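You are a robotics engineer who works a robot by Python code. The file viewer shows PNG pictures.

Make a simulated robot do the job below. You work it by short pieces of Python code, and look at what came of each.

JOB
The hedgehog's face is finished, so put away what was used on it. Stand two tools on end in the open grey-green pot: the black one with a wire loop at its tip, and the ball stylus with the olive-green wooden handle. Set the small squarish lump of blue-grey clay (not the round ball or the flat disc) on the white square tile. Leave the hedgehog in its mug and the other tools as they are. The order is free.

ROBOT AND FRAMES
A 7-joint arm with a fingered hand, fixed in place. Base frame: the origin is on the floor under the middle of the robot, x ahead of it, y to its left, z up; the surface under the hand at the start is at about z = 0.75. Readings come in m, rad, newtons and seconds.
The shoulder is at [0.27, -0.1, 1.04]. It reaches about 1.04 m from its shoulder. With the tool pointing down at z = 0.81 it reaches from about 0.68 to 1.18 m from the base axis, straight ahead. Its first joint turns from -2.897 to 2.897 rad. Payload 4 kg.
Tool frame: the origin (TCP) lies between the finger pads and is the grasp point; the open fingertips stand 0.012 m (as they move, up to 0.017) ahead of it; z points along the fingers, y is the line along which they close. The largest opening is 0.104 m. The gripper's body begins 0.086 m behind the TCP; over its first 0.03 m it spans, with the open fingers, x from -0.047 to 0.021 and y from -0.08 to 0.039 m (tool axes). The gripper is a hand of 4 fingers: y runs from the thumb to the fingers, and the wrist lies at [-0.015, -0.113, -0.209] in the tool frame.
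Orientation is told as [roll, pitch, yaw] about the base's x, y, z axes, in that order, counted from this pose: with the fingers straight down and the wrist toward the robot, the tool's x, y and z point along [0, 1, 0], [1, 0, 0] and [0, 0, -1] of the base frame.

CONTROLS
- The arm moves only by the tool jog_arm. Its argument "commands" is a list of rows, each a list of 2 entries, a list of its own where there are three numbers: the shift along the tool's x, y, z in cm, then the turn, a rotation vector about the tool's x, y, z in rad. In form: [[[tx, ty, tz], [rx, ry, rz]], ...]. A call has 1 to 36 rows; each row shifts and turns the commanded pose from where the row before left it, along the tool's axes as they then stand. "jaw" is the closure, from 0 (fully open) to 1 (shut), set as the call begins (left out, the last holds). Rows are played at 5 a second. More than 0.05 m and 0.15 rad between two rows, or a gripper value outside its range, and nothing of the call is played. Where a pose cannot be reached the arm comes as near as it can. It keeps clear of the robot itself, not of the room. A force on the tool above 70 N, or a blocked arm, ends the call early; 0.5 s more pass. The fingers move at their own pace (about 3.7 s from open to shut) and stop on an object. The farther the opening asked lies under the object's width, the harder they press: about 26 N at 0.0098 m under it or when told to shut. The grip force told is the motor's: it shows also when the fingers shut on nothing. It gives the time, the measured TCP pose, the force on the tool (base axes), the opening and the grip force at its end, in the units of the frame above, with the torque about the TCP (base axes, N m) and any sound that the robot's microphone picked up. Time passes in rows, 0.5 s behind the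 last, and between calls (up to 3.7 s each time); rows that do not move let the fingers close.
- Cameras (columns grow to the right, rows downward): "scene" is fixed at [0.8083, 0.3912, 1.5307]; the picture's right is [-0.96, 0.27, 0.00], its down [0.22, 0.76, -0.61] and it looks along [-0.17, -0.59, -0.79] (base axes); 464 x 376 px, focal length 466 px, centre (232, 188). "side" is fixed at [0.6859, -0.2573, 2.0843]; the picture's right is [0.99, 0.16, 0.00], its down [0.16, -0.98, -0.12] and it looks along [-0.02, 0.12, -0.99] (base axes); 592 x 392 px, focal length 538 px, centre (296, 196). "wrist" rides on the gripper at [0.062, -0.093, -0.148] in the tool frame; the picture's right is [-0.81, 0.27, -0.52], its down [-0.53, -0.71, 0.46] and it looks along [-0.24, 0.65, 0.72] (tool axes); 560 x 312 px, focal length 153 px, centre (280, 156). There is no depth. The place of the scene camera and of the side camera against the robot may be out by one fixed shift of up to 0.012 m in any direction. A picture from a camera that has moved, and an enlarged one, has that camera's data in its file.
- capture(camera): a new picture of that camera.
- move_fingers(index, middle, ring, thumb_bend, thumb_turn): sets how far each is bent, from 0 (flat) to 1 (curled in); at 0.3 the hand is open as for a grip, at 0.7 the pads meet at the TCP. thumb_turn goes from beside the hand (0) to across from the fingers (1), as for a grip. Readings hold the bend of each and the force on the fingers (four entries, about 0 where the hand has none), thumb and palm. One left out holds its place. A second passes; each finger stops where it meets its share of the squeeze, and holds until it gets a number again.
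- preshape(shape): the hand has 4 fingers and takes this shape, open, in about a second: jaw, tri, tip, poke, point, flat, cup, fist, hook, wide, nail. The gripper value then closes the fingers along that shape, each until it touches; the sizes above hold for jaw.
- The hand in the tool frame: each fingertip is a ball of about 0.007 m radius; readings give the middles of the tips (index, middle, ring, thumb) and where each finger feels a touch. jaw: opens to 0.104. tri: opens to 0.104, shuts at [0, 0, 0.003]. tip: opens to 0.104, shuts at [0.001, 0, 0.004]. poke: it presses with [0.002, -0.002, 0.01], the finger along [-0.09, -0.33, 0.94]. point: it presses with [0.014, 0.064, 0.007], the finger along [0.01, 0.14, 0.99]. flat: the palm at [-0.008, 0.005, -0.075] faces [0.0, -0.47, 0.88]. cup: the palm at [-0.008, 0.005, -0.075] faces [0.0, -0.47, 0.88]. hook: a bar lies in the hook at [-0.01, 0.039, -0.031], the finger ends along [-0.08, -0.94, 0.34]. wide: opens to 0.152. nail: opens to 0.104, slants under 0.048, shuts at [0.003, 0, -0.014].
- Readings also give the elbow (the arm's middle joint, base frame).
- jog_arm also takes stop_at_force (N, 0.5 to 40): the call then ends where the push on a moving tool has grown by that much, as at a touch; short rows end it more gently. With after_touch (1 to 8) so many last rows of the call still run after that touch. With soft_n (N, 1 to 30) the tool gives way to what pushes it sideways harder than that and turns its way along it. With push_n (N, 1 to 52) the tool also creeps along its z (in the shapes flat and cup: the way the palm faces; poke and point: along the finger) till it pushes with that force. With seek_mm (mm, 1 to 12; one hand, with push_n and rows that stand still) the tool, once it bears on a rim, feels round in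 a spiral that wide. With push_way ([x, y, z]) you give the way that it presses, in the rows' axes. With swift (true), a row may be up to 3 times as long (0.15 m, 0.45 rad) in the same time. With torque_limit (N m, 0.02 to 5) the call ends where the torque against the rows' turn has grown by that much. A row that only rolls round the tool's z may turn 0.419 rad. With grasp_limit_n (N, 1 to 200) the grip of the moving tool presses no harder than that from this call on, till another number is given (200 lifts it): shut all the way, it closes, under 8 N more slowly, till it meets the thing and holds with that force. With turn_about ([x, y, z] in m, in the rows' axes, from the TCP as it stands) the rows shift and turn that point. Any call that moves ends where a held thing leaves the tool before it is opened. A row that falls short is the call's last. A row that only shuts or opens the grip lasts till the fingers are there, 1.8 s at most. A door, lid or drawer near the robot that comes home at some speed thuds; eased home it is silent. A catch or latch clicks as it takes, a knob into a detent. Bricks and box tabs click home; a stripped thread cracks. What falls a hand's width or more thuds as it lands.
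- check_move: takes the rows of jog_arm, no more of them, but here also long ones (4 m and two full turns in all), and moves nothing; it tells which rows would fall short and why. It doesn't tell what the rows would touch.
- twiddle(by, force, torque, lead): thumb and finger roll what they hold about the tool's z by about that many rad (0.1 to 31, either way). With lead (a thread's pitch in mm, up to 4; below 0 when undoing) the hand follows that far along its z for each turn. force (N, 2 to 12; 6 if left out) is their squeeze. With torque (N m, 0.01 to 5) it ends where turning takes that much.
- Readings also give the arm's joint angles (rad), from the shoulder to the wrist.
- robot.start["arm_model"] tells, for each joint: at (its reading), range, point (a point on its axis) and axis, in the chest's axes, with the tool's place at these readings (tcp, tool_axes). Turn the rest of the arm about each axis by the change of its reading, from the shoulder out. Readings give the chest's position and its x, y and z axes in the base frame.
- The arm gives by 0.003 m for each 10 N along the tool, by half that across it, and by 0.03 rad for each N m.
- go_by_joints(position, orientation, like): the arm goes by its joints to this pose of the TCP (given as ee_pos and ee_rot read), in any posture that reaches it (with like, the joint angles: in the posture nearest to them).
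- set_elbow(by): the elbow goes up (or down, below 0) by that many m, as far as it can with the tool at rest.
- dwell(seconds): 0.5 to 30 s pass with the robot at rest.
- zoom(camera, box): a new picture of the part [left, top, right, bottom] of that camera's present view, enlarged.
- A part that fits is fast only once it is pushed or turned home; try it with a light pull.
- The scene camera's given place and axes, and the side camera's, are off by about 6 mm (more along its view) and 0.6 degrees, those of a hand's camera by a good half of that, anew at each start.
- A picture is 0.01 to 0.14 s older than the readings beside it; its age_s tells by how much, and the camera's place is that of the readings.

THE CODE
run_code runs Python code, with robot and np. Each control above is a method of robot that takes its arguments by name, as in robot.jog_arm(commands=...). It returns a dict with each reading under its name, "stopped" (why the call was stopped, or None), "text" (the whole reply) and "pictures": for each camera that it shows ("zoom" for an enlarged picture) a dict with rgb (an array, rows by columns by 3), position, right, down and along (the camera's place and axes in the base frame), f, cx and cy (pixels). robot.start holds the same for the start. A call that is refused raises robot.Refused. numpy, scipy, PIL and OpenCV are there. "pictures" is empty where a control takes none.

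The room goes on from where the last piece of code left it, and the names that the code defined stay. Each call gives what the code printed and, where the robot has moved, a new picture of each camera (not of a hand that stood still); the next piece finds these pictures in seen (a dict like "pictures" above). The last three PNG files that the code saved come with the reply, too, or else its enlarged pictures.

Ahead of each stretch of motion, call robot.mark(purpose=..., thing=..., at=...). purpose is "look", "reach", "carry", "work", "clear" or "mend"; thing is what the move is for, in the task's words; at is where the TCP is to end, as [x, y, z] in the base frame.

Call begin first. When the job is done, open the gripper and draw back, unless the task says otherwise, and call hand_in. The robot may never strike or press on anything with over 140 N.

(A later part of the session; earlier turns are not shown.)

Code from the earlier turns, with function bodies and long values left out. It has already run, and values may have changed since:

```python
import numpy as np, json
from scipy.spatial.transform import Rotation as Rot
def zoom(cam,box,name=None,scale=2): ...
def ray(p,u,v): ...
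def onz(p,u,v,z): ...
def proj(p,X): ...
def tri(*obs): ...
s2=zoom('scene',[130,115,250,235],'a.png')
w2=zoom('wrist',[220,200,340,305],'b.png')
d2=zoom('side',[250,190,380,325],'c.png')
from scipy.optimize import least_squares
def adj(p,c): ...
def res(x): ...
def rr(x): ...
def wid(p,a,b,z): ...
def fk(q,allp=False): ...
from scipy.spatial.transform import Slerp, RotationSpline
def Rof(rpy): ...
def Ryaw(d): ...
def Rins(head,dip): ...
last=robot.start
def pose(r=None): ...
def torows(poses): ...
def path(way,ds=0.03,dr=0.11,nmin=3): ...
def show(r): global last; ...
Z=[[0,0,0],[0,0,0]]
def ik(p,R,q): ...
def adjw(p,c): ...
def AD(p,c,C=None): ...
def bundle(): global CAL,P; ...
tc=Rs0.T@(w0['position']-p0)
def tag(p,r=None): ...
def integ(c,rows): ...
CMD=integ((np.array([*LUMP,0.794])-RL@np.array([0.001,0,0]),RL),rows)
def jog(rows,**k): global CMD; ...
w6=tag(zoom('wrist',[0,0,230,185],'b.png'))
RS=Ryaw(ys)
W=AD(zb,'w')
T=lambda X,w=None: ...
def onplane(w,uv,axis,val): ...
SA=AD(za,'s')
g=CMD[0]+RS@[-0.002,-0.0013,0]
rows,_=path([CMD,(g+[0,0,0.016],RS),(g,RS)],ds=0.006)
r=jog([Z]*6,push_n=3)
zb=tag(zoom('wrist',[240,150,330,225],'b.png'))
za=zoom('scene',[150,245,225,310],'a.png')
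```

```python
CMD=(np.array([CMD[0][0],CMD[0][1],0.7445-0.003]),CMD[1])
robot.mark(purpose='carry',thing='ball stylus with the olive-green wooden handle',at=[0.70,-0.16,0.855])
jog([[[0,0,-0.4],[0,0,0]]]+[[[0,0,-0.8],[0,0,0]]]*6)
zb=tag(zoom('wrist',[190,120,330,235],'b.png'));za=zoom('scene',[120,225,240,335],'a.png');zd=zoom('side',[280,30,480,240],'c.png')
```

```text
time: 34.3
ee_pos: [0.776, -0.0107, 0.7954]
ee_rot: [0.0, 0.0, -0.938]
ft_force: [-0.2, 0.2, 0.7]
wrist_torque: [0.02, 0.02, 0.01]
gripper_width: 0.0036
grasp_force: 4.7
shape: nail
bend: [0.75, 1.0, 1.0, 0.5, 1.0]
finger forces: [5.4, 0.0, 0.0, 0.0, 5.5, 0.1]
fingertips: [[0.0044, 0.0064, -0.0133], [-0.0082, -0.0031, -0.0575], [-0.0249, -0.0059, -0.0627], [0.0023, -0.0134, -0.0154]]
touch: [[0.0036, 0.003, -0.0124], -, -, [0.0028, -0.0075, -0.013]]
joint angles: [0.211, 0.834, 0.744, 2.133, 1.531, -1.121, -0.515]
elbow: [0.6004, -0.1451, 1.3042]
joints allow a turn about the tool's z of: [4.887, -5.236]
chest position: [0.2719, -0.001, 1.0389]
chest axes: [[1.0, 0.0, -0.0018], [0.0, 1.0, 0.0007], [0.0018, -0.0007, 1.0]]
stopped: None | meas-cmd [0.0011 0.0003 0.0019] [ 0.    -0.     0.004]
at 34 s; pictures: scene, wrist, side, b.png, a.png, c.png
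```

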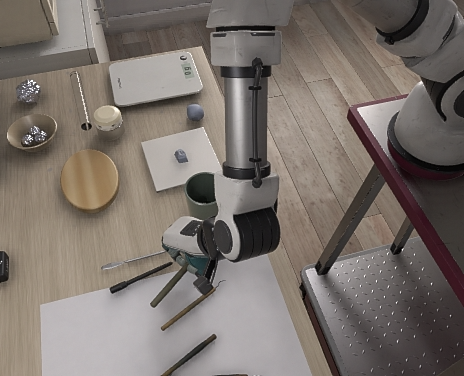

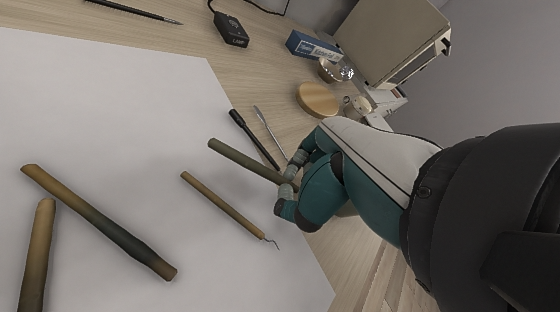

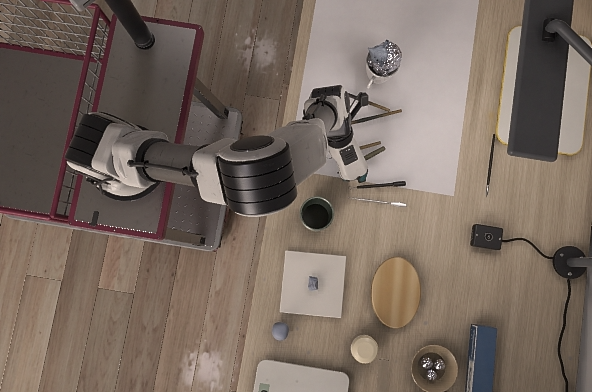

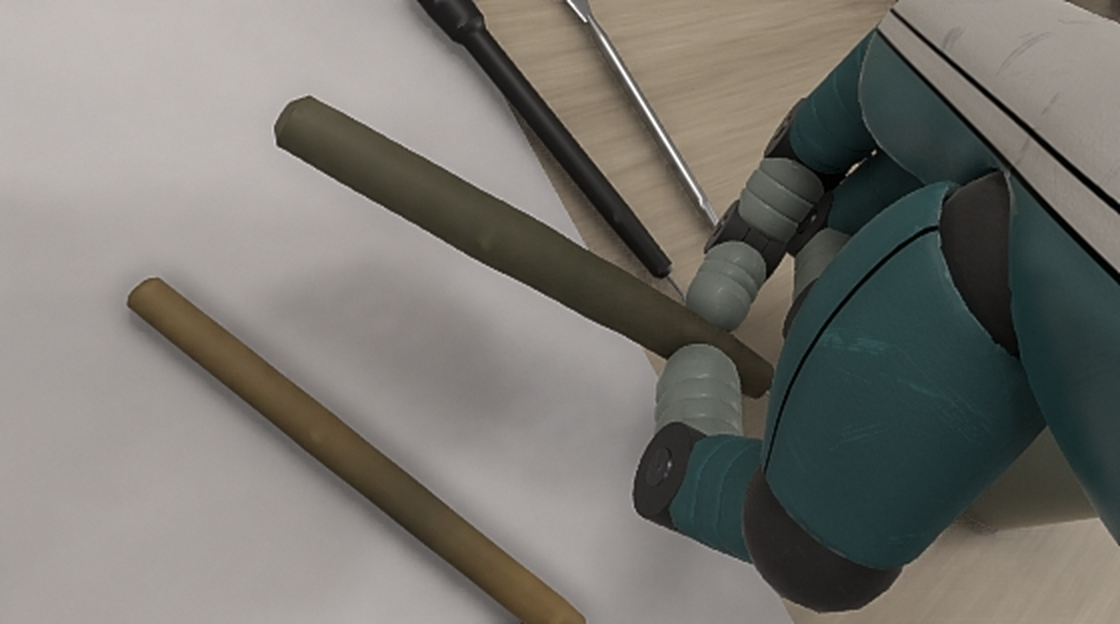

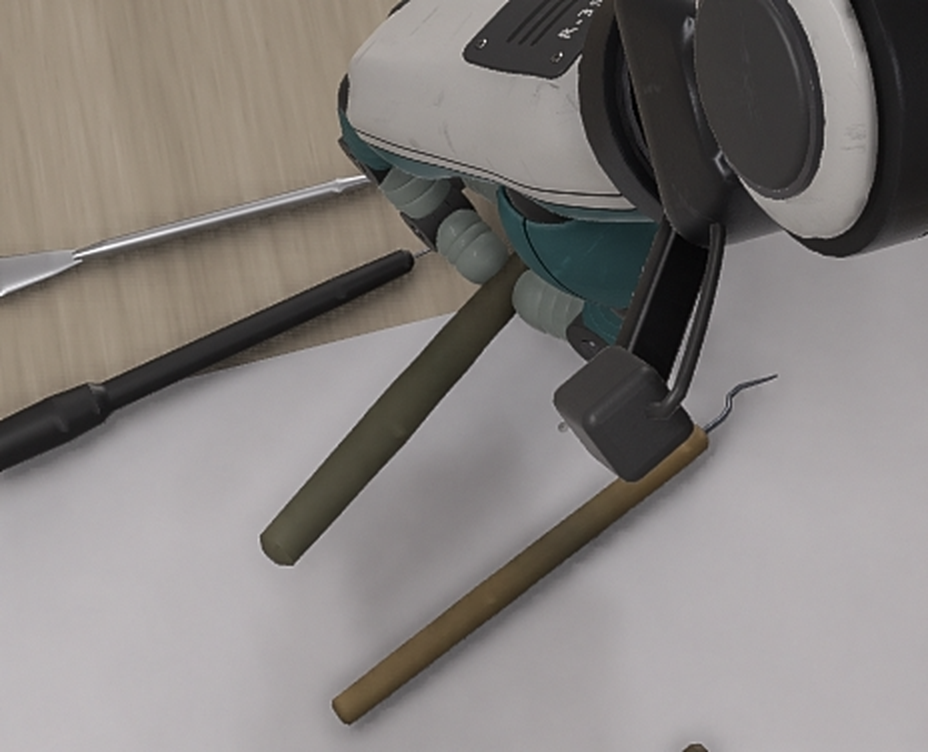

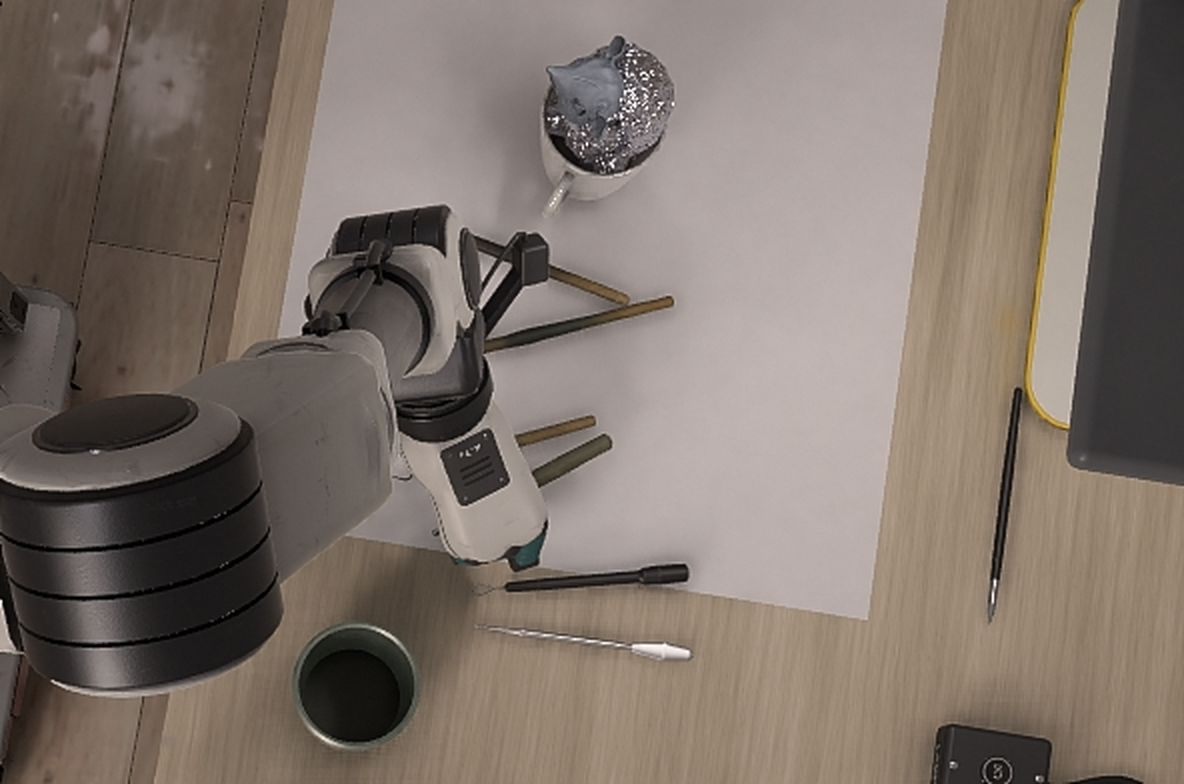

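```python
X,e=tri((AD(zb,'w'),291,120),(AD(za,'s'),276,551),(AD(zd,'d'),610,441));butt=T(X);print(X,e,butt,zb['tp'])
rim=[(AD(s2,'s'),[(429,462),(693,455),(560,355),(560,566),(470,383),(650,535)]),(AD(d2,'d'),[(505,138),(702,138),(603,38),(603,235)]),(AD(w2,'w'),[(288,235),(400,97),(385,351)]),(AD(w6,'w'),[(100,45),(583,280),(330,406),(400,108)])]
so=least_squares(rr,[0.72,-0.14,0.85,0.04]);print(so.x,so.fun.round(4));POT=so.x
def inspose(head,dip,grip,off,z,side=0):
    R=Rins(head,dip);h=np.array([np.cos(np.radians(head)),np.sin(np.radians(head)),0])
    G=np.array([POT[0],POT[1],z])+off*h+side*R[:,1]
    return G-R@grip-BIAS,R
BIAS=np.array([0.0006,0.0003,0.0018])
grip=np.array([0.003,-0.0025,-0.0125])
fin=inspose(-105,19,grip,0.020,POT[2]+0.014)
pre=inspose(-105,19,grip,0.024,POT[2]+0.105)
sl=Slerp([0,1],Rot.from_matrix([CMD[1],pre[1]]))
way=[CMD,(CMD[0]+[-0.012,-0.025,0.075],sl(0.3).as_matrix()),(pre[0]+[0.025,0.06,0.005],sl(0.8).as_matrix()),pre]
rows,ps=path(way,ds=0.025,dr=0.1)
for p,R in ps:
    b=p+R@butt;print(p.round(3),b.round(3),np.linalg.norm(b[:2]-POT[:2]).round(3))
print('final butt',fin[0]+fin[1]@butt+BIAS)
print(len(rows),robot.check_move(commands=rows+torows([pre,fin]))['text'])
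```

```text
[0.8473 0.0452 0.8022] [0.0009, 0.001, 0.0011] [ 0.0928 -0.0028 -0.007 ] [ 0.77414618 -0.01189331  0.79517999]
[ 0.70976778 -0.14148153  0.84058287  0.03962264] [-0.0004 -0.0001  0.0003  0.0003  0.0011 -0.     -0.0009  0.0001  0.0001
 -0.0006  0.0003 -0.0002  0.     -0.0001 -0.0004  0.0006 -0.0001]
[ 0.775 -0.011  0.794] [0.848 0.046 0.801] 0.233
[ 0.774 -0.012  0.801] [0.847 0.046 0.805] 0.232
[ 0.773 -0.016  0.815] [0.843 0.045 0.813] 0.229
[ 0.77  -0.021  0.833] [0.838 0.042 0.824] 0.224
[ 0.767 -0.028  0.851] [0.832 0.037 0.833] 0.216
[ 0.764 -0.035  0.866] [0.824 0.031 0.841] 0.207
[ 0.76  -0.043  0.881] [0.817 0.023 0.847] 0.196
[ 0.756 -0.052  0.896] [0.808 0.014 0.855] 0.184
[ 0.751 -0.062  0.911] [0.798 0.002 0.862] 0.169
[ 0.746 -0.073  0.924] [ 0.788 -0.011  0.869] 0.152
[ 0.741 -0.086  0.936] [ 0.777 -0.026  0.874] 0.134
[ 0.735 -0.099  0.944] [ 0.766 -0.043  0.876] 0.113
[ 0.729 -0.114  0.947] [ 0.754 -0.062  0.874] 0.091
[ 0.721 -0.131  0.947] [ 0.74  -0.084  0.87 ] 0.065
[ 0.713 -0.153  0.946] [ 0.726 -0.11   0.865] 0.035
[ 0.706 -0.17   0.944] [ 0.714 -0.131  0.86 ] 0.011
[ 0.702 -0.178  0.943] [ 0.709 -0.142  0.857] 0.001
final butt [ 0.71052251 -0.13750573  0.76788467]
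16 every row is in reach
fingertips at the last pose, as now bent (base frame): [[0.714, -0.163, 0.854], [0.714, -0.124, 0.88], [0.711, -0.122, 0.897], [0.695, -0.156, 0.855]]
at 34 s; pictures: scene, wrist, side
```

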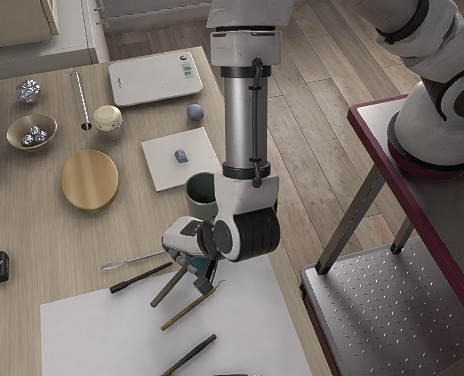

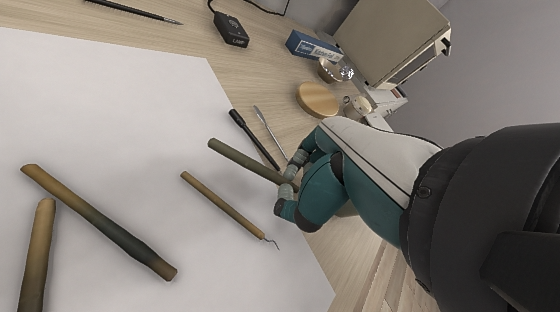

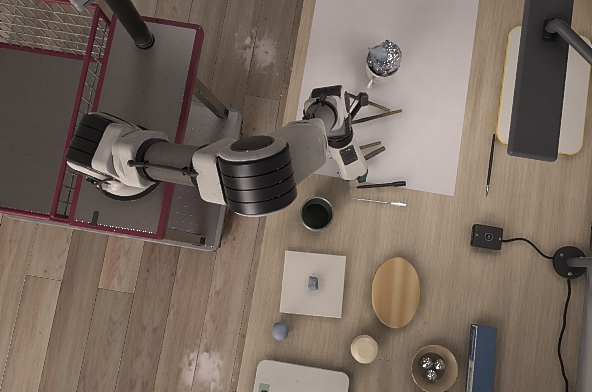

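```python
robot.mark(purpose='carry',thing='ball stylus with the olive-green wooden handle',at=fin[0].tolist())
jog(rows)
zb=tag(zoom('wrist',[160,90,360,250],'b.png'));za=zoom('scene',[150,110,290,240],'a.png');zd=zoom('side',[260,150,380,255],'c.png')
```

```text
time: 37.9
ee_pos: [0.7015, -0.1789, 0.9434]
ee_rot: [-1.246, -0.002, -0.266]
ft_force: [0.1, -0.3, -0.1]
wrist_torque: [0.01, 0.02, -0.01]
gripper_width: 0.0036
grasp_force: 5.1
shape: nail
bend: [0.75, 1.0, 1.0, 0.5, 1.0]
finger forces: [5.5, 0.0, 0.0, 0.1, 5.6, 0.0]
fingertips: [[0.0044, 0.0064, -0.0133], [-0.0082, -0.0031, -0.0575], [-0.0249, -0.0059, -0.0627], [0.0023, -0.0134, -0.0154]]
touch: [[0.0046, 0.0035, -0.0121], -, -, [0.0033, -0.008, -0.0128]]
joint angles: [0.155, 0.649, 0.602, 2.32, 1.489, -1.644, -1.653]
elbow: [0.5513, -0.1215, 1.3583]
joints allow a turn about the tool's z of: [5.585, -1.047]
chest position: [0.2719, -0.001, 1.0389]
chest axes: [[1.0, 0.0001, -0.0018], [-0.0001, 1.0, 0.0007], [0.0018, -0.0007, 1.0]]
stopped: None | meas-cmd [-0.0006 -0.0009  0.0009] [-0.007 -0.    -0.004]
at 38 s; pictures: scene, wrist, side, b.png, a.png, c.png
```

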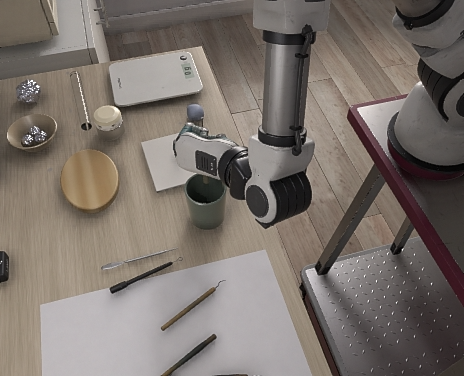

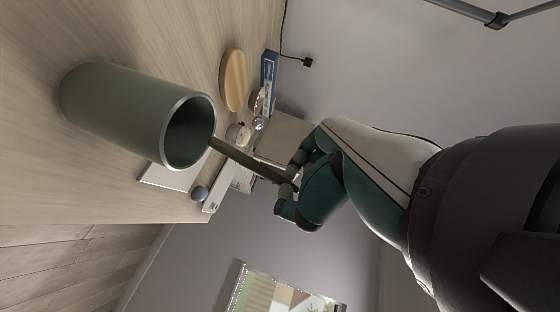

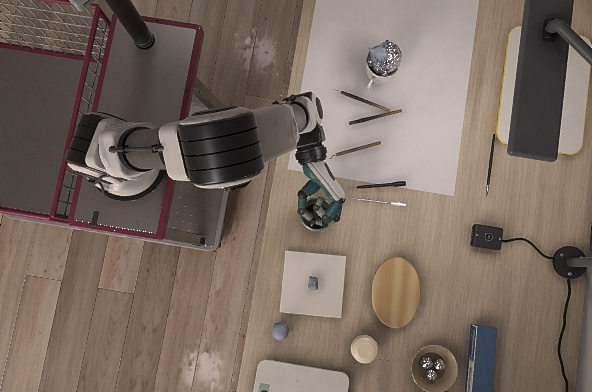

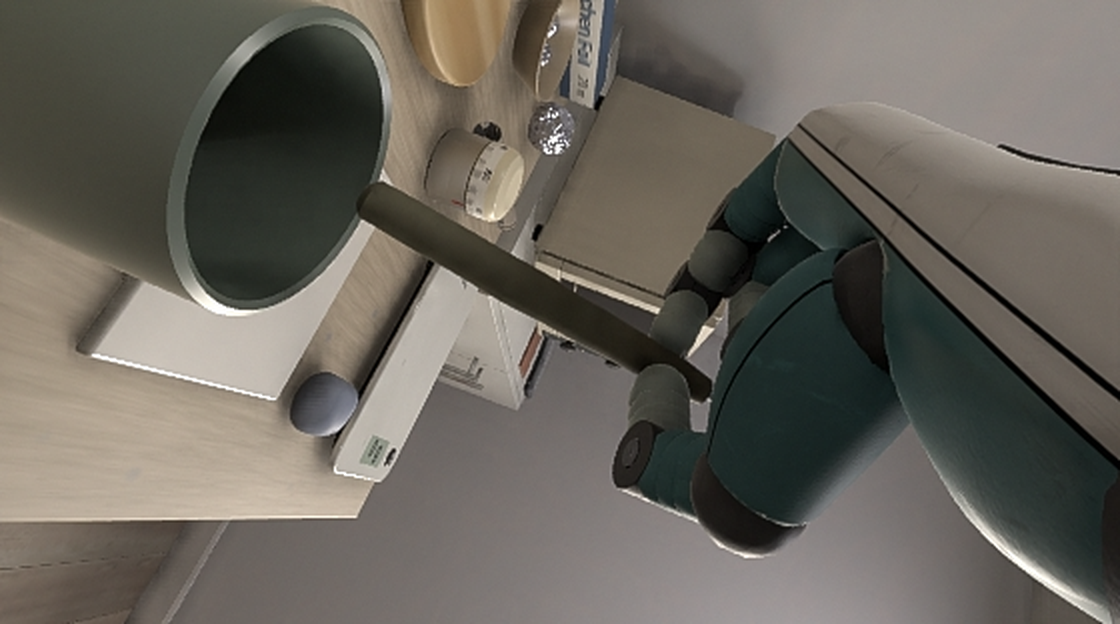

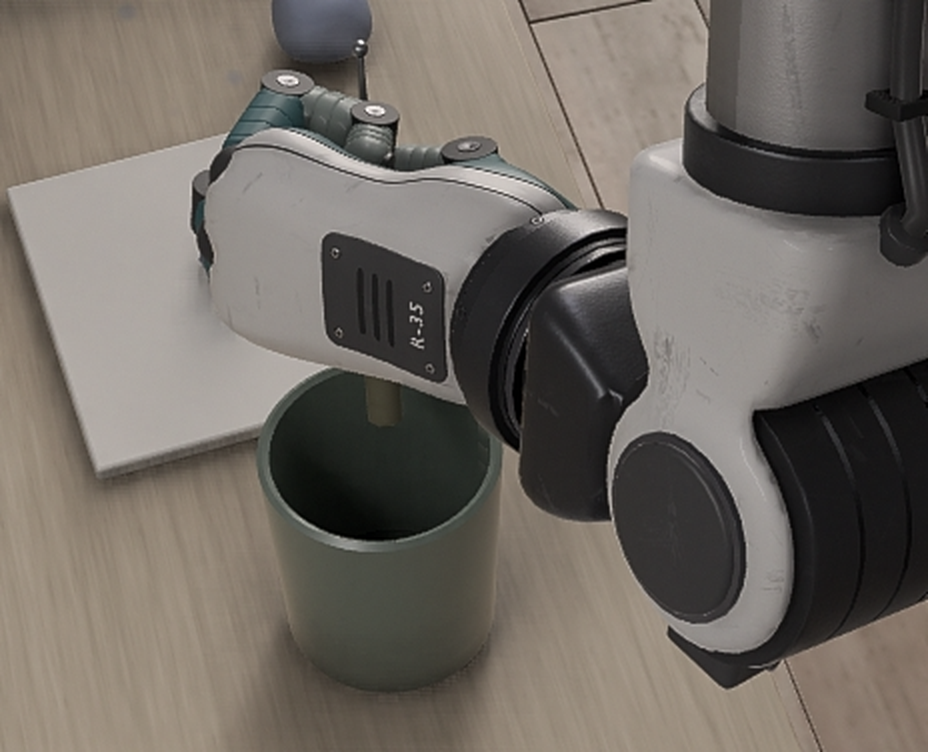

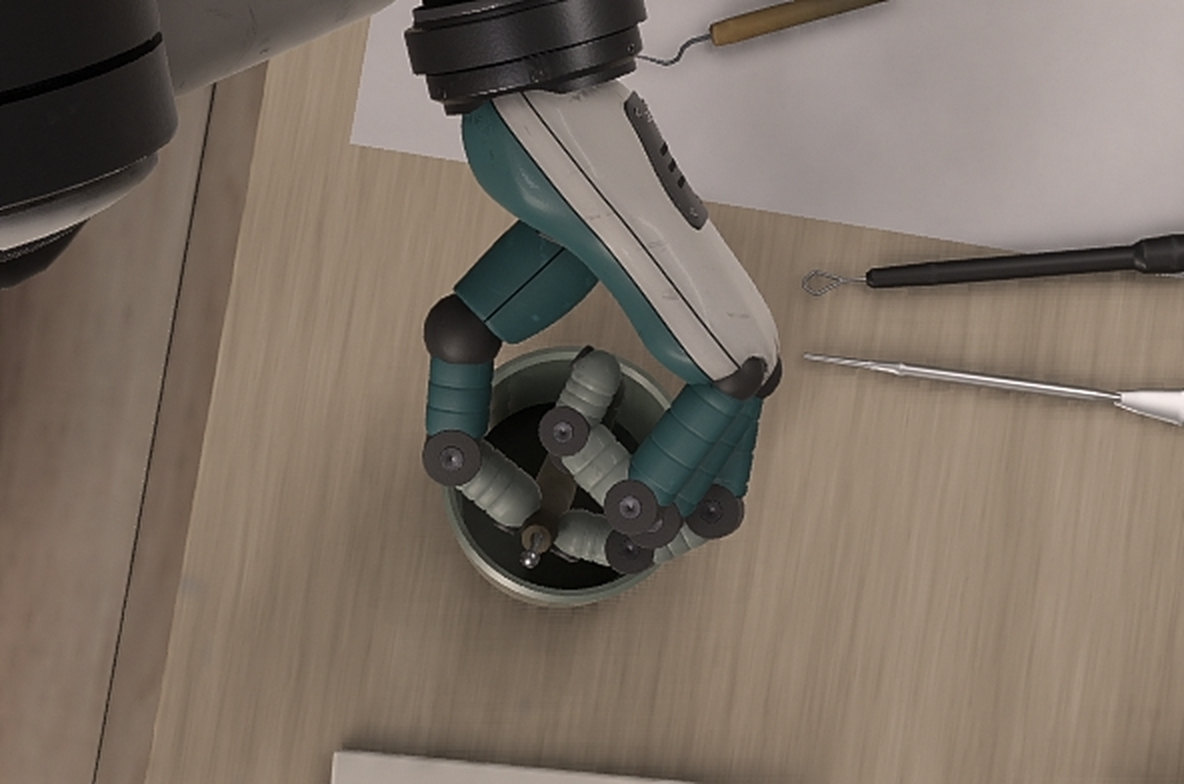

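```python
print('butt',tri((AD(zb,'w'),369,200),(AD(za,'s'),384,416)))
rim.append((AD(zb,'w'),[(167,220),(310,4),(391,100),(240,315)]))
so=least_squares(rr,[0.72,-0.14,0.85,0.04]);print(so.x,so.fun.round(4))
rows,_=path([CMD,fin],ds=0.008)
jog(rows,stop_at_force=2.5)
zb=tag(zoom('wrist',[180,110,370,260],'b.png'));zd=zoom('side',[275,170,365,250],'c.png')
```

```text
butt (array([ 0.7077, -0.1399,  0.8602]), [0.0001, 0.0001])
[ 0.70992253 -0.14143833  0.84066494  0.03974753] [-0.0006 -0.0001  0.0002  0.0002  0.0008 -0.0001 -0.0009 -0.0002 -0.
 -0.0008  0.0003 -0.0005  0.     -0.0004 -0.0006  0.0007 -0.0005  0.0002
  0.001   0.0012 -0.    ]
time: 42.2
ee_pos: [0.7024, -0.1727, 0.8553]
ee_rot: [-1.244, -0.002, -0.268]
ft_force: [0.2, 0.1, 0.5]
wrist_torque: [-0.02, -0.02, 0.02]
gripper_width: 0.0036
grasp_force: 5.1
shape: nail
bend: [0.75, 1.0, 1.0, 0.5, 1.0]
finger forces: [5.5, 0.0, 0.0, 0.0, 5.5, 0.1]
fingertips: [[0.0044, 0.0064, -0.0133], [-0.0082, -0.0031, -0.0575], [-0.0249, -0.0059, -0.0627], [0.0023, -0.0134, -0.0154]]
touch: [[0.0034, 0.0027, -0.012], -, -, [0.0032, -0.0084, -0.0133]]
joint angles: [0.094, 0.887, 0.529, 2.274, 1.419, -1.703, -1.478]
elbow: [0.6205, -0.113, 1.2809]
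joints allow a turn about the tool's z of: [5.411, -1.222]
chest position: [0.2719, -0.001, 1.0389]
chest axes: [[1.0, 0.0, -0.0019], [0.0, 1.0, 0.0007], [0.0019, -0.0007, 1.0]]
stopped: None | meas-cmd [-0.0007  0.0014  0.0038] [-0.005 -0.001 -0.006]
at 42 s; pictures: scene, wrist, side, b.png, c.png
```

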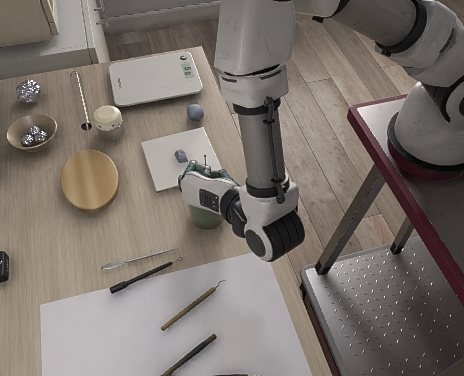

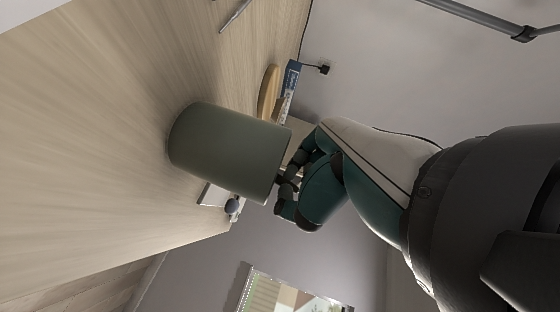

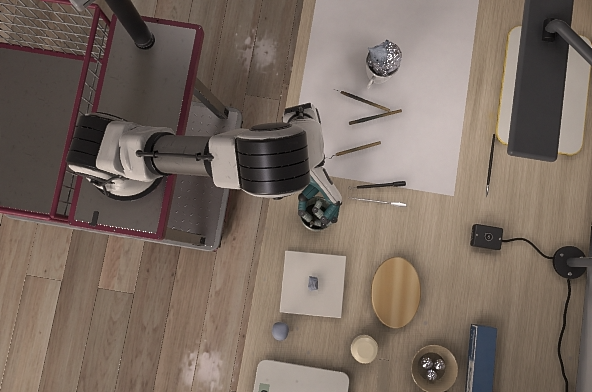

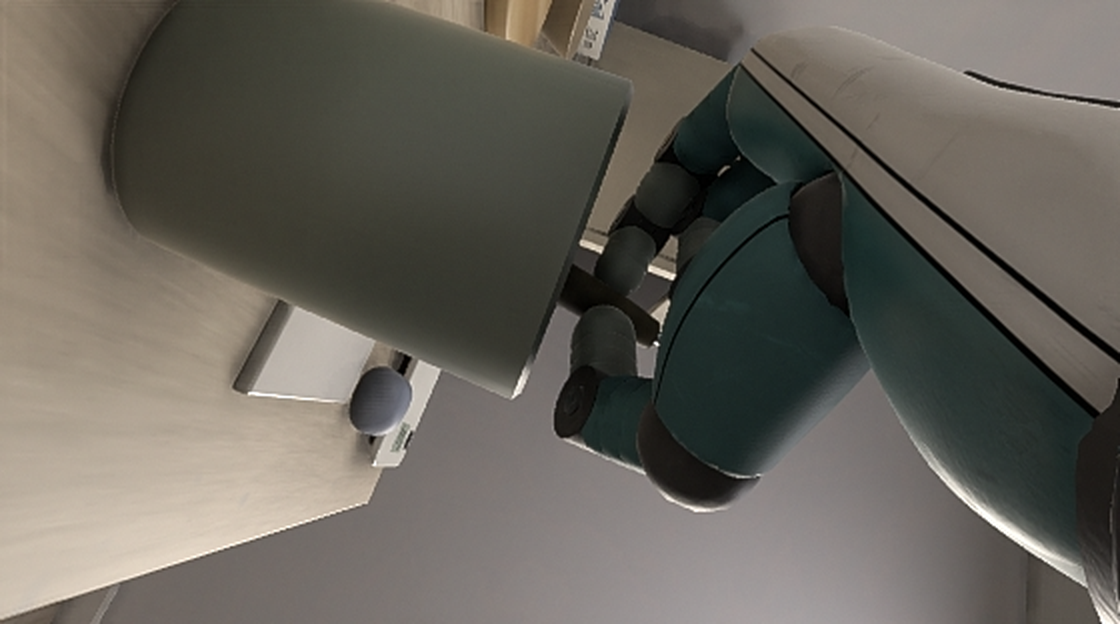

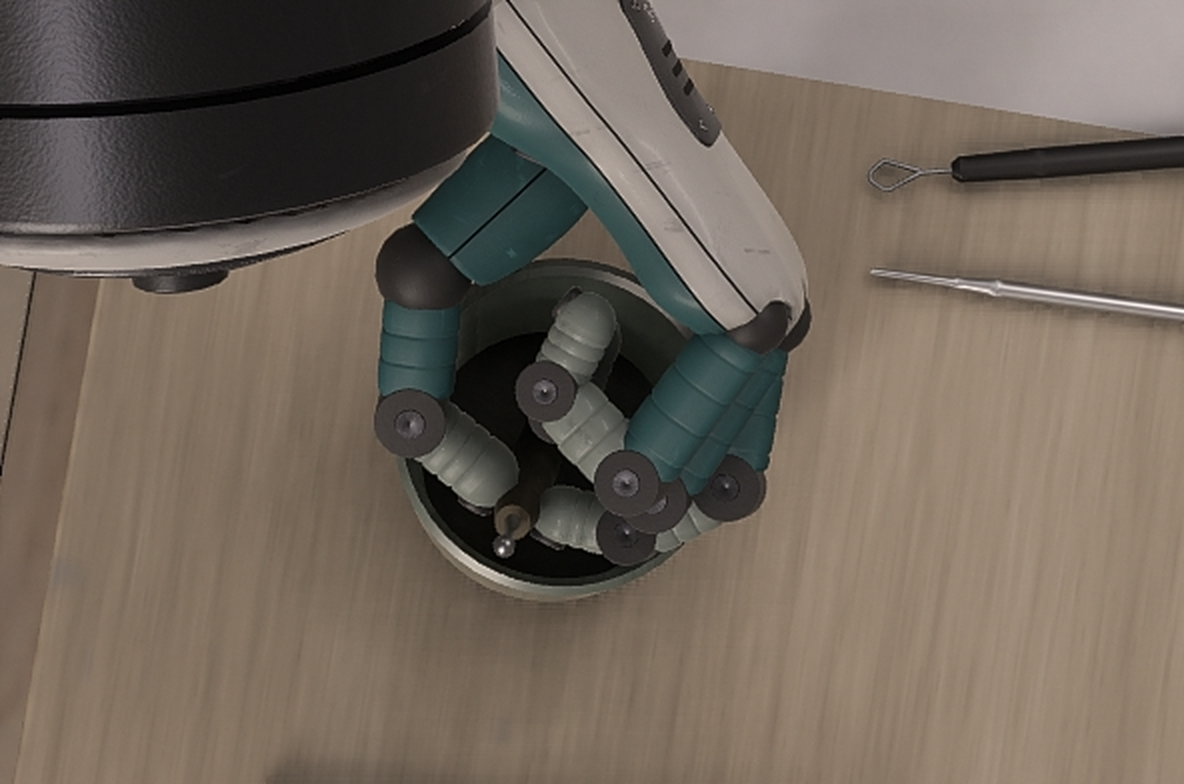

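```python
jog(torows([CMD,(CMD[0]-[0,0,0.004],CMD[1])]),stop_at_force=2)
robot.mark(purpose='clear',thing='ball stylus with the olive-green wooden handle',at=(CMD[0]+[0.015,0.04,0.045]).tolist())
jog([Z]*3,jaw=0.77)
zb=tag(zoom('wrist',[180,110,370,260],'b.png'));zd=zoom('side',[290,160,420,245],'c.png');za=zoom('scene',[95,235,200,310],'a.png')
```

```text
time: 42.9
ee_pos: [0.7028, -0.1723, 0.8511]
ee_rot: [-1.244, -0.002, -0.268]
ft_force: [0.4, -0.8, 0.5]
wrist_torque: [0.01, 0.02, 0.01]
gripper_width: 0.0036
grasp_force: 5.0
shape: nail
bend: [0.75, 1.0, 1.0, 0.5, 1.0]
finger forces: [5.4, 0.0, 0.0, 0.0, 5.6, 0.0]
fingertips: [[0.0044, 0.0064, -0.0133], [-0.0082, -0.0031, -0.0575], [-0.0249, -0.0059, -0.0627], [0.0023, -0.0134, -0.0154]]
touch: [[0.0037, 0.003, -0.0123], -, -, [0.0027, -0.0079, -0.0134]]
joint angles: [0.091, 0.897, 0.524, 2.269, 1.415, -1.703, -1.473]
elbow: [0.6248, -0.1105, 1.2767]
joints allow a turn about the tool's z of: [5.411, -1.222]
chest position: [0.2719, -0.001, 1.0389]
chest axes: [[1.0, 0.0, -0.0019], [0.0, 1.0, 0.0006], [0.0019, -0.0006, 1.0]]
stopped: None | meas-cmd [-0.0003  0.0018  0.0036] [-0.005 -0.001 -0.006]
time: 44.4
ee_pos: [0.7027, -0.1724, 0.8511]
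ee_rot: [-1.244, -0.002, -0.268]
ft_force: [0.8, 0.6, 0.2]
mean force: [-0.22, 0.16, -0.05]
wrist_torque: [-0.01, 0.01, 0.0]
gripper_width: 0.0248
grasp_force: 0.1
shape: nail
bend: [0.71, 0.93, 0.95, 0.5, 1.0]
finger forces: [0.1, 0.0, 0.0, 0.0, 0.0, 0.1]
fingertips: [[0.0022, 0.02, -0.0144], [-0.0087, -0.0037, -0.0483], [-0.0252, -0.007, -0.0548], [0.0015, -0.0204, -0.0146]]
joint angles: [0.091, 0.897, 0.524, 2.269, 1.415, -1.703, -1.473]
elbow: [0.6248, -0.1105, 1.2767]
joints allow a turn about the tool's z of: [5.411, -1.222]
chest position: [0.2719, -0.001, 1.0389]
chest axes: [[1.0, 0.0, -0.0018], [0.0, 1.0, 0.0007], [0.0018, -0.0007, 1.0]]
stopped: None | meas-cmd [-0.0004  0.0017  0.0036] [-0.005 -0.001 -0.006]
at 44 s; pictures: scene, wrist, side, b.png, c.png, a.png
```

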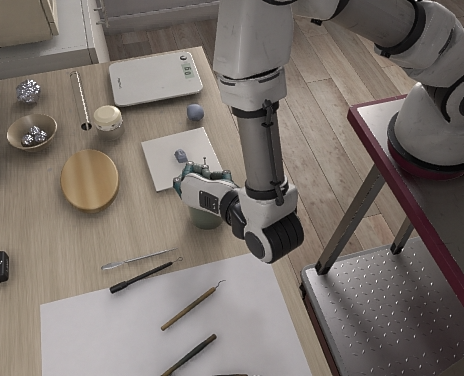

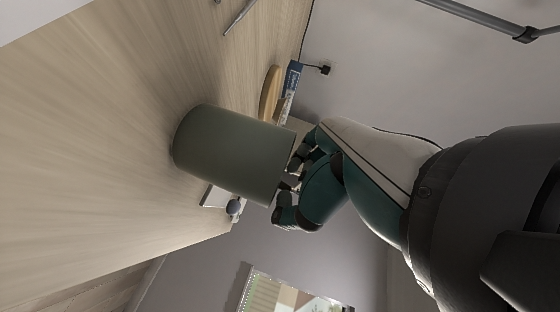

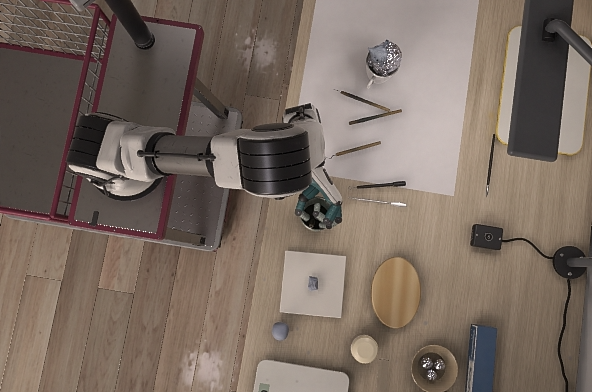

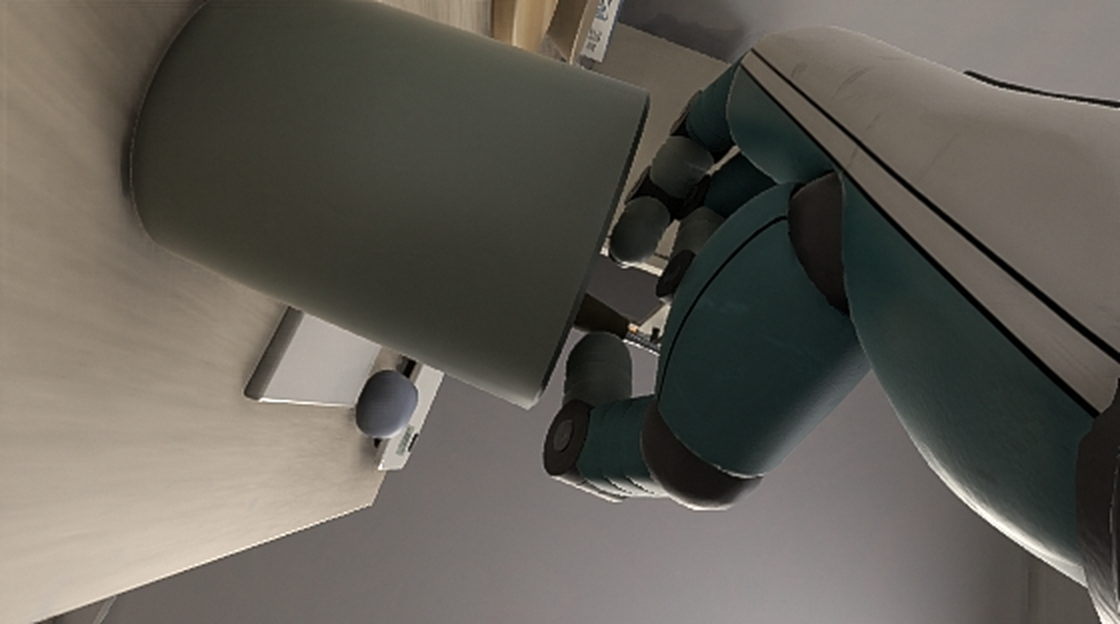

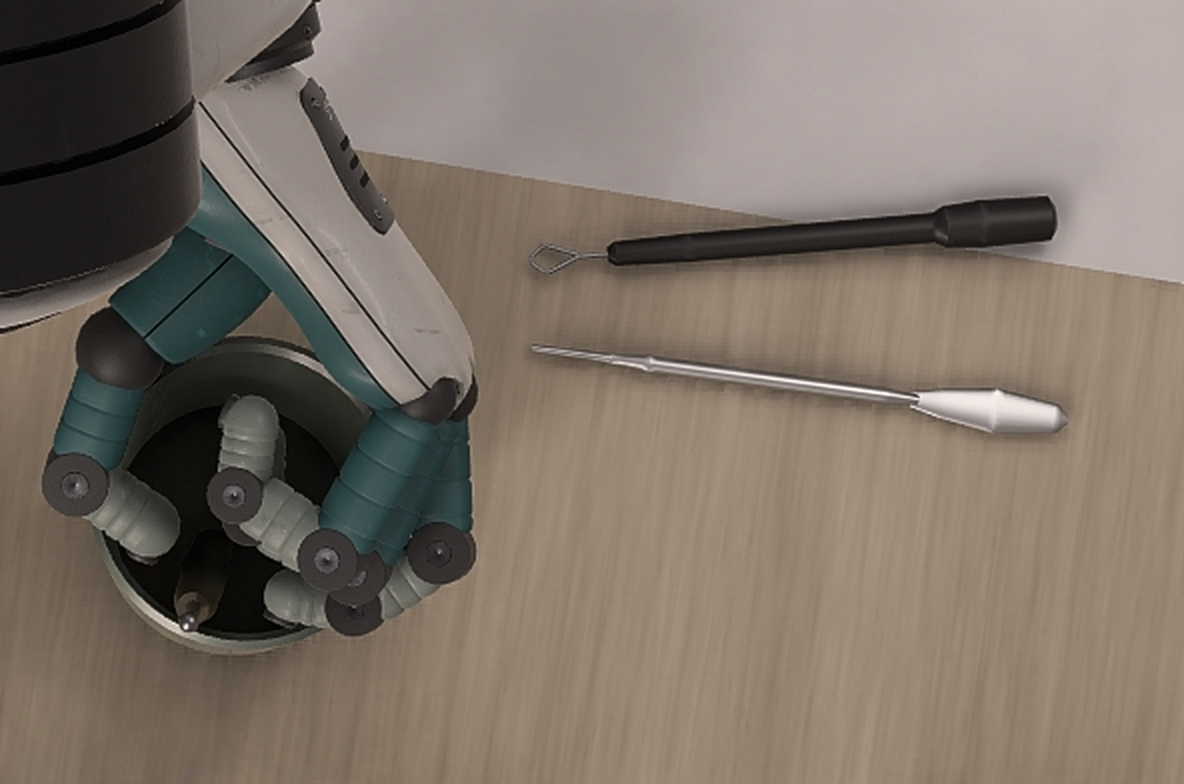

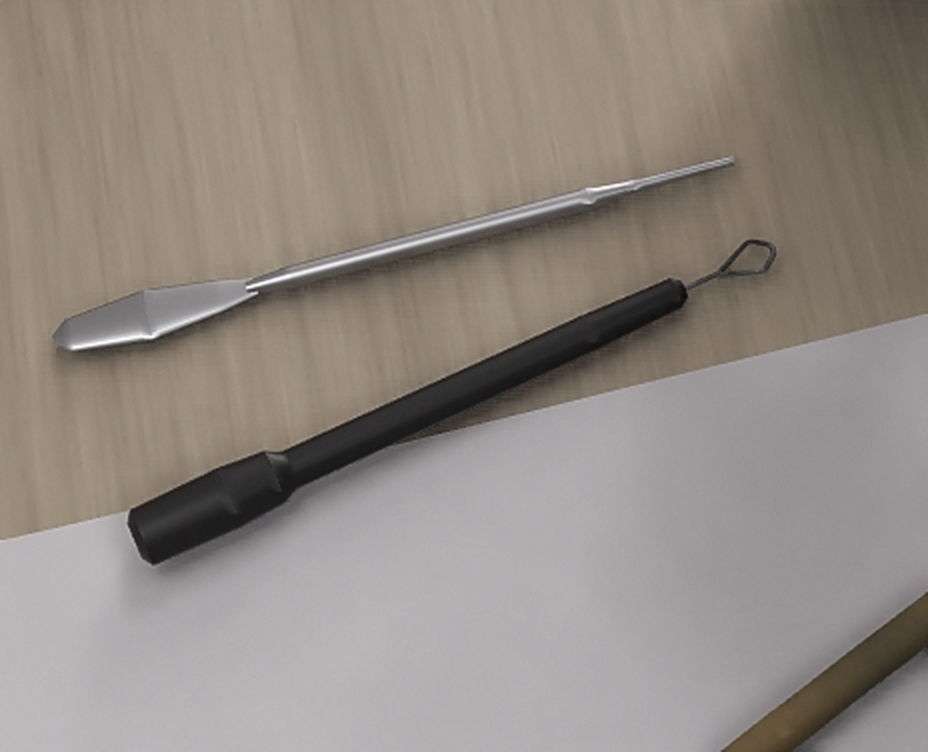

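```python
DD=AD(zd,'d');SS=AD(za,'s')
bb=(onz(DD,1056,217,0.7575)+onz(SS,137,537,0.7575))/2;bn=(onz(DD,608,254,0.7545)+onz(SS,686,290,0.7545))/2
ub=(bb-bn)/np.linalg.norm(bb-bn);yb=np.degrees(np.arctan2(ub[1],ub[0]))-90;RB=Ryaw(yb)
gb=bb-0.097*ub+[0,0.001,0];print(bb,bn,yb,gb,'paper edge',onz(SS,0,541,.751),onz(SS,928,313,.751))
hb=np.array([gb[0],gb[1],0.778])-RB@[0.003,0,0]-[BIAS[0],BIAS[1],0]
back=(CMD[0]+CMD[1]@[0,0,-0.028]+[0,0,0.022],CMD[1])
sl=Slerp([0,1],Rot.from_matrix([CMD[1],RB]))
rows,ps=path([CMD,back,([0.755,-0.095,0.895],sl(0.35).as_matrix()),([0.81,-0.055,0.85],sl(0.85).as_matrix()),(hb+[0,0,0.025],RB),(hb,RB)],ds=0.025,dr=0.11)
for p,R in ps: print(p.round(3),np.linalg.norm(p[:2]-POT[:2]).round(3),(p+R@tc).round(3))
print(len(rows),robot.check_move(commands=rows)['text'])
robot.mark(purpose='reach',thing='black tool with a wire loop at its tip',at=[hb[0],hb[1],0.745])
jog(rows,jaw=0.81)
zb=tag(zoom('wrist',[205,125,335,230],'b.png'));za=zoom('scene',[100,160,250,305],'a.png')
```

```text
[ 0.9176414  -0.02456553  0.7575    ] [ 0.7992146  -0.05250462  0.7545    ] -76.72558228571452 [ 0.82326177 -0.04583144  0.75510917] paper edge [ 0.94507828 -0.03558232  0.751     ] [ 0.75068466 -0.03487496  0.751     ]
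[ 0.703 -0.174  0.848] 0.033 [0.656 0.004 0.836]
[ 0.704 -0.169  0.855] 0.028 [0.657 0.01  0.844]
[ 0.707 -0.157  0.87 ] 0.016 [0.66  0.021 0.859]
[ 0.712 -0.144  0.881] 0.004 [0.668 0.035 0.872]
[ 0.719 -0.133  0.886] 0.013 [0.687 0.049 0.885]
[ 0.727 -0.122  0.89 ] 0.026 [0.706 0.062 0.898]
[ 0.737 -0.112  0.893] 0.04 [0.726 0.072 0.911]
[ 0.746 -0.103  0.894] 0.053 [0.745 0.08  0.923]
[ 0.755 -0.095  0.895] 0.065 [0.762 0.085 0.935]
[ 0.763 -0.089  0.894] 0.075 [0.778 0.088 0.945]
[ 0.771 -0.082  0.891] 0.085 [0.793 0.09  0.954]
[ 0.778 -0.077  0.887] 0.094 [0.807 0.09  0.961]
[ 0.786 -0.072  0.881] 0.103 [0.82  0.089 0.967]
[ 0.793 -0.067  0.874] 0.112 [0.832 0.086 0.971]
[ 0.8   -0.062  0.866] 0.12 [0.841 0.082 0.974]
[ 0.806 -0.058  0.857] 0.128 [0.849 0.077 0.976]
[ 0.812 -0.054  0.846] 0.134 [0.855 0.072 0.975]
[ 0.817 -0.049  0.827] 0.142 [0.859 0.066 0.965]
[ 0.82  -0.047  0.803] 0.145 [0.86  0.057 0.951]
[ 0.82  -0.047  0.787] 0.145 [0.86  0.057 0.934]
[ 0.82  -0.047  0.778] 0.145 [0.86  0.057 0.925]
20 every row is in reach
fingertips at the last pose, as now bent (base frame): [[0.827, -0.065, 0.793], [0.81, -0.044, 0.827], [0.794, -0.045, 0.834], [0.817, -0.026, 0.794]]
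time: 48.7
ee_pos: [0.8198, -0.0457, 0.7788]
ee_rot: [-0.001, -0.002, -1.342]
ft_force: [0.8, 0.5, 0.0]
wrist_torque: [-0.02, -0.02, 0.05]
gripper_width: 0.0193
grasp_force: 0.1
shape: nail
bend: [0.72, 0.93, 0.95, 0.5, 1.0]
finger forces: [0.0, 0.1, 0.0, 0.1, 0.0, 0.0]
fingertips: [[0.002, 0.0176, -0.0125], [-0.0082, -0.0047, -0.0473], [-0.0252, -0.007, -0.0548], [0.0021, -0.018, -0.0151]]
joint angles: [0.209, 0.939, 0.7, 1.89, 1.751, -1.239, -0.459]
elbow: [0.628, -0.1493, 1.2647]
joints allow a turn about the tool's z of: [4.538, -5.411]
chest position: [0.272, -0.001, 1.0389]
chest axes: [[1.0, 0.0, -0.002], [0.0001, 1.0, 0.0007], [0.002, -0.0007, 1.0]]
stopped: None | meas-cmd [0.0001 0.0011 0.0008] [-0.002  0.001 -0.003]
at 49 s; pictures: scene, wrist, side, b.png, a.png
```

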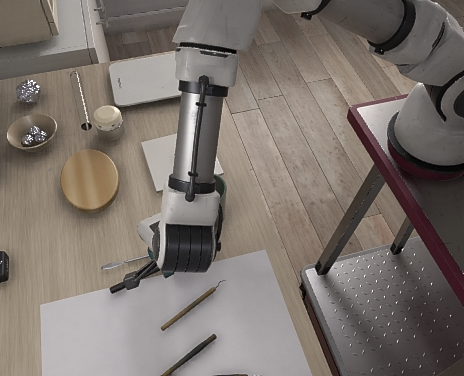

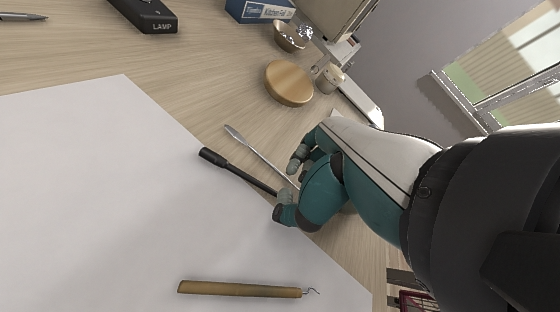

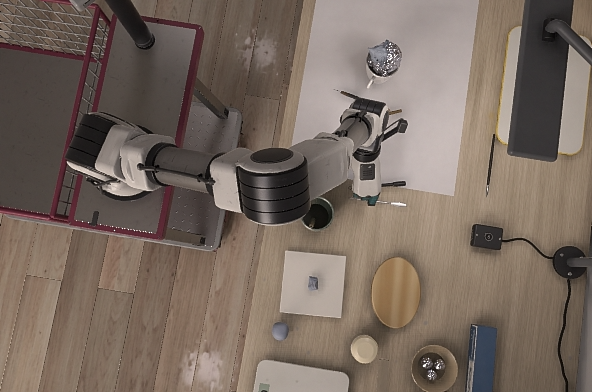

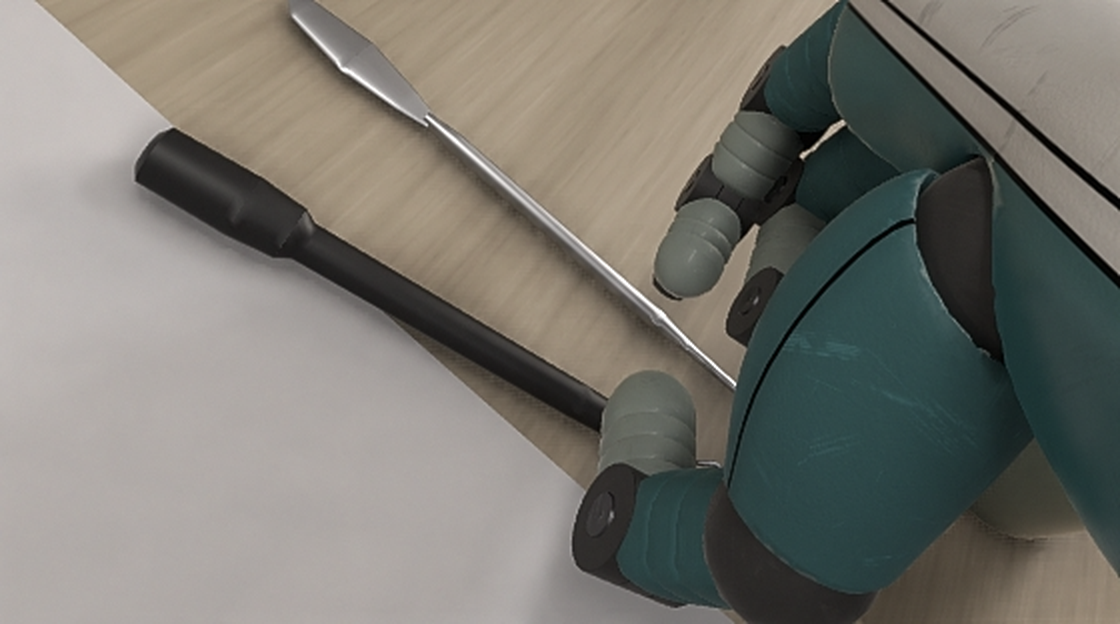

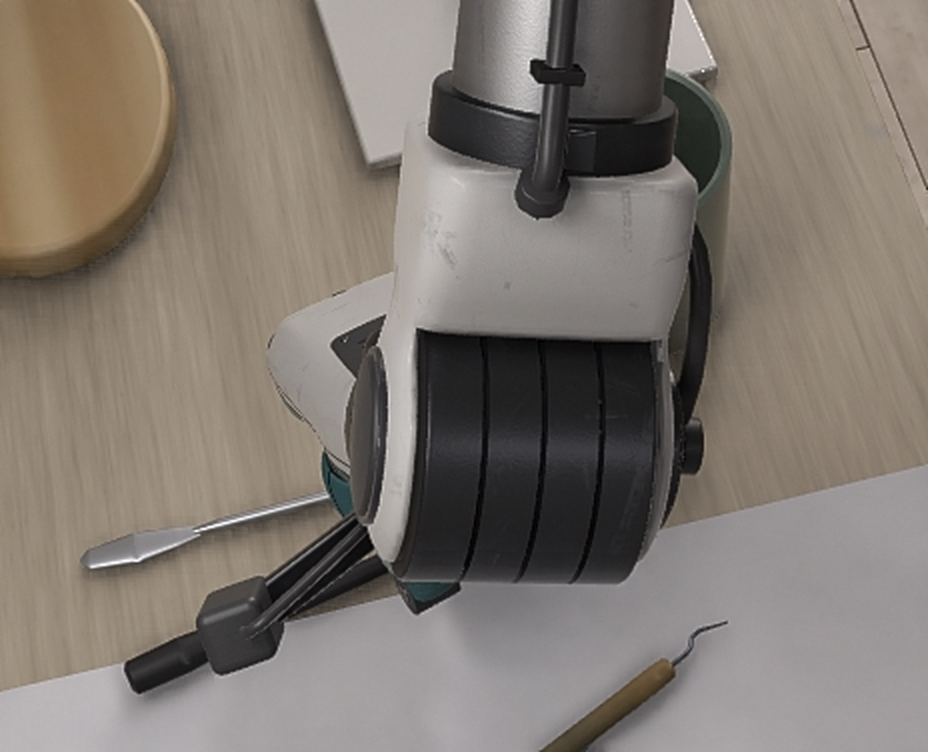

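```python
W=AD(zb,'w');print(zb['tp'],CMD[0])
for uv,z in [((152,155),.7575),((320,250),.7565),((450,325),.7555),((595,410),.7548)]:print('blk',T(onz(W,*uv,z)),onz(W,*uv,z).round(4))
for uv in [(420,345),(585,488)]:print('paper edge',T(onz(W,*uv,0.751)))
for uv in [(430,120),(660,317)]:print('spat',T(onz(W,*uv,0.753)))
zd=zoom('side',[285,185,350,245],'c.png')
```

```text
[ 0.81879794 -0.04690667  0.77963716] [ 0.81974193 -0.04682029  0.778     ]
blk [ 0.0993 -0.0017  0.0221] [ 0.9151 -0.0229  0.7575]
blk [ 0.0637 -0.0009  0.0231] [ 0.8807 -0.0317  0.7565]
blk [ 0.0331 -0.0004  0.0241] [ 0.851  -0.039   0.7555]
blk [-0.0044 -0.0004  0.0248] [ 0.8144 -0.0475  0.7548]
paper edge [ 0.0361 -0.0055  0.0286]
paper edge [-0.0095 -0.0156  0.0286]
spat [0.0584 0.045  0.0267]
spat [-0.0138  0.0314  0.0267]
at 49 s; pictures: c.png
```

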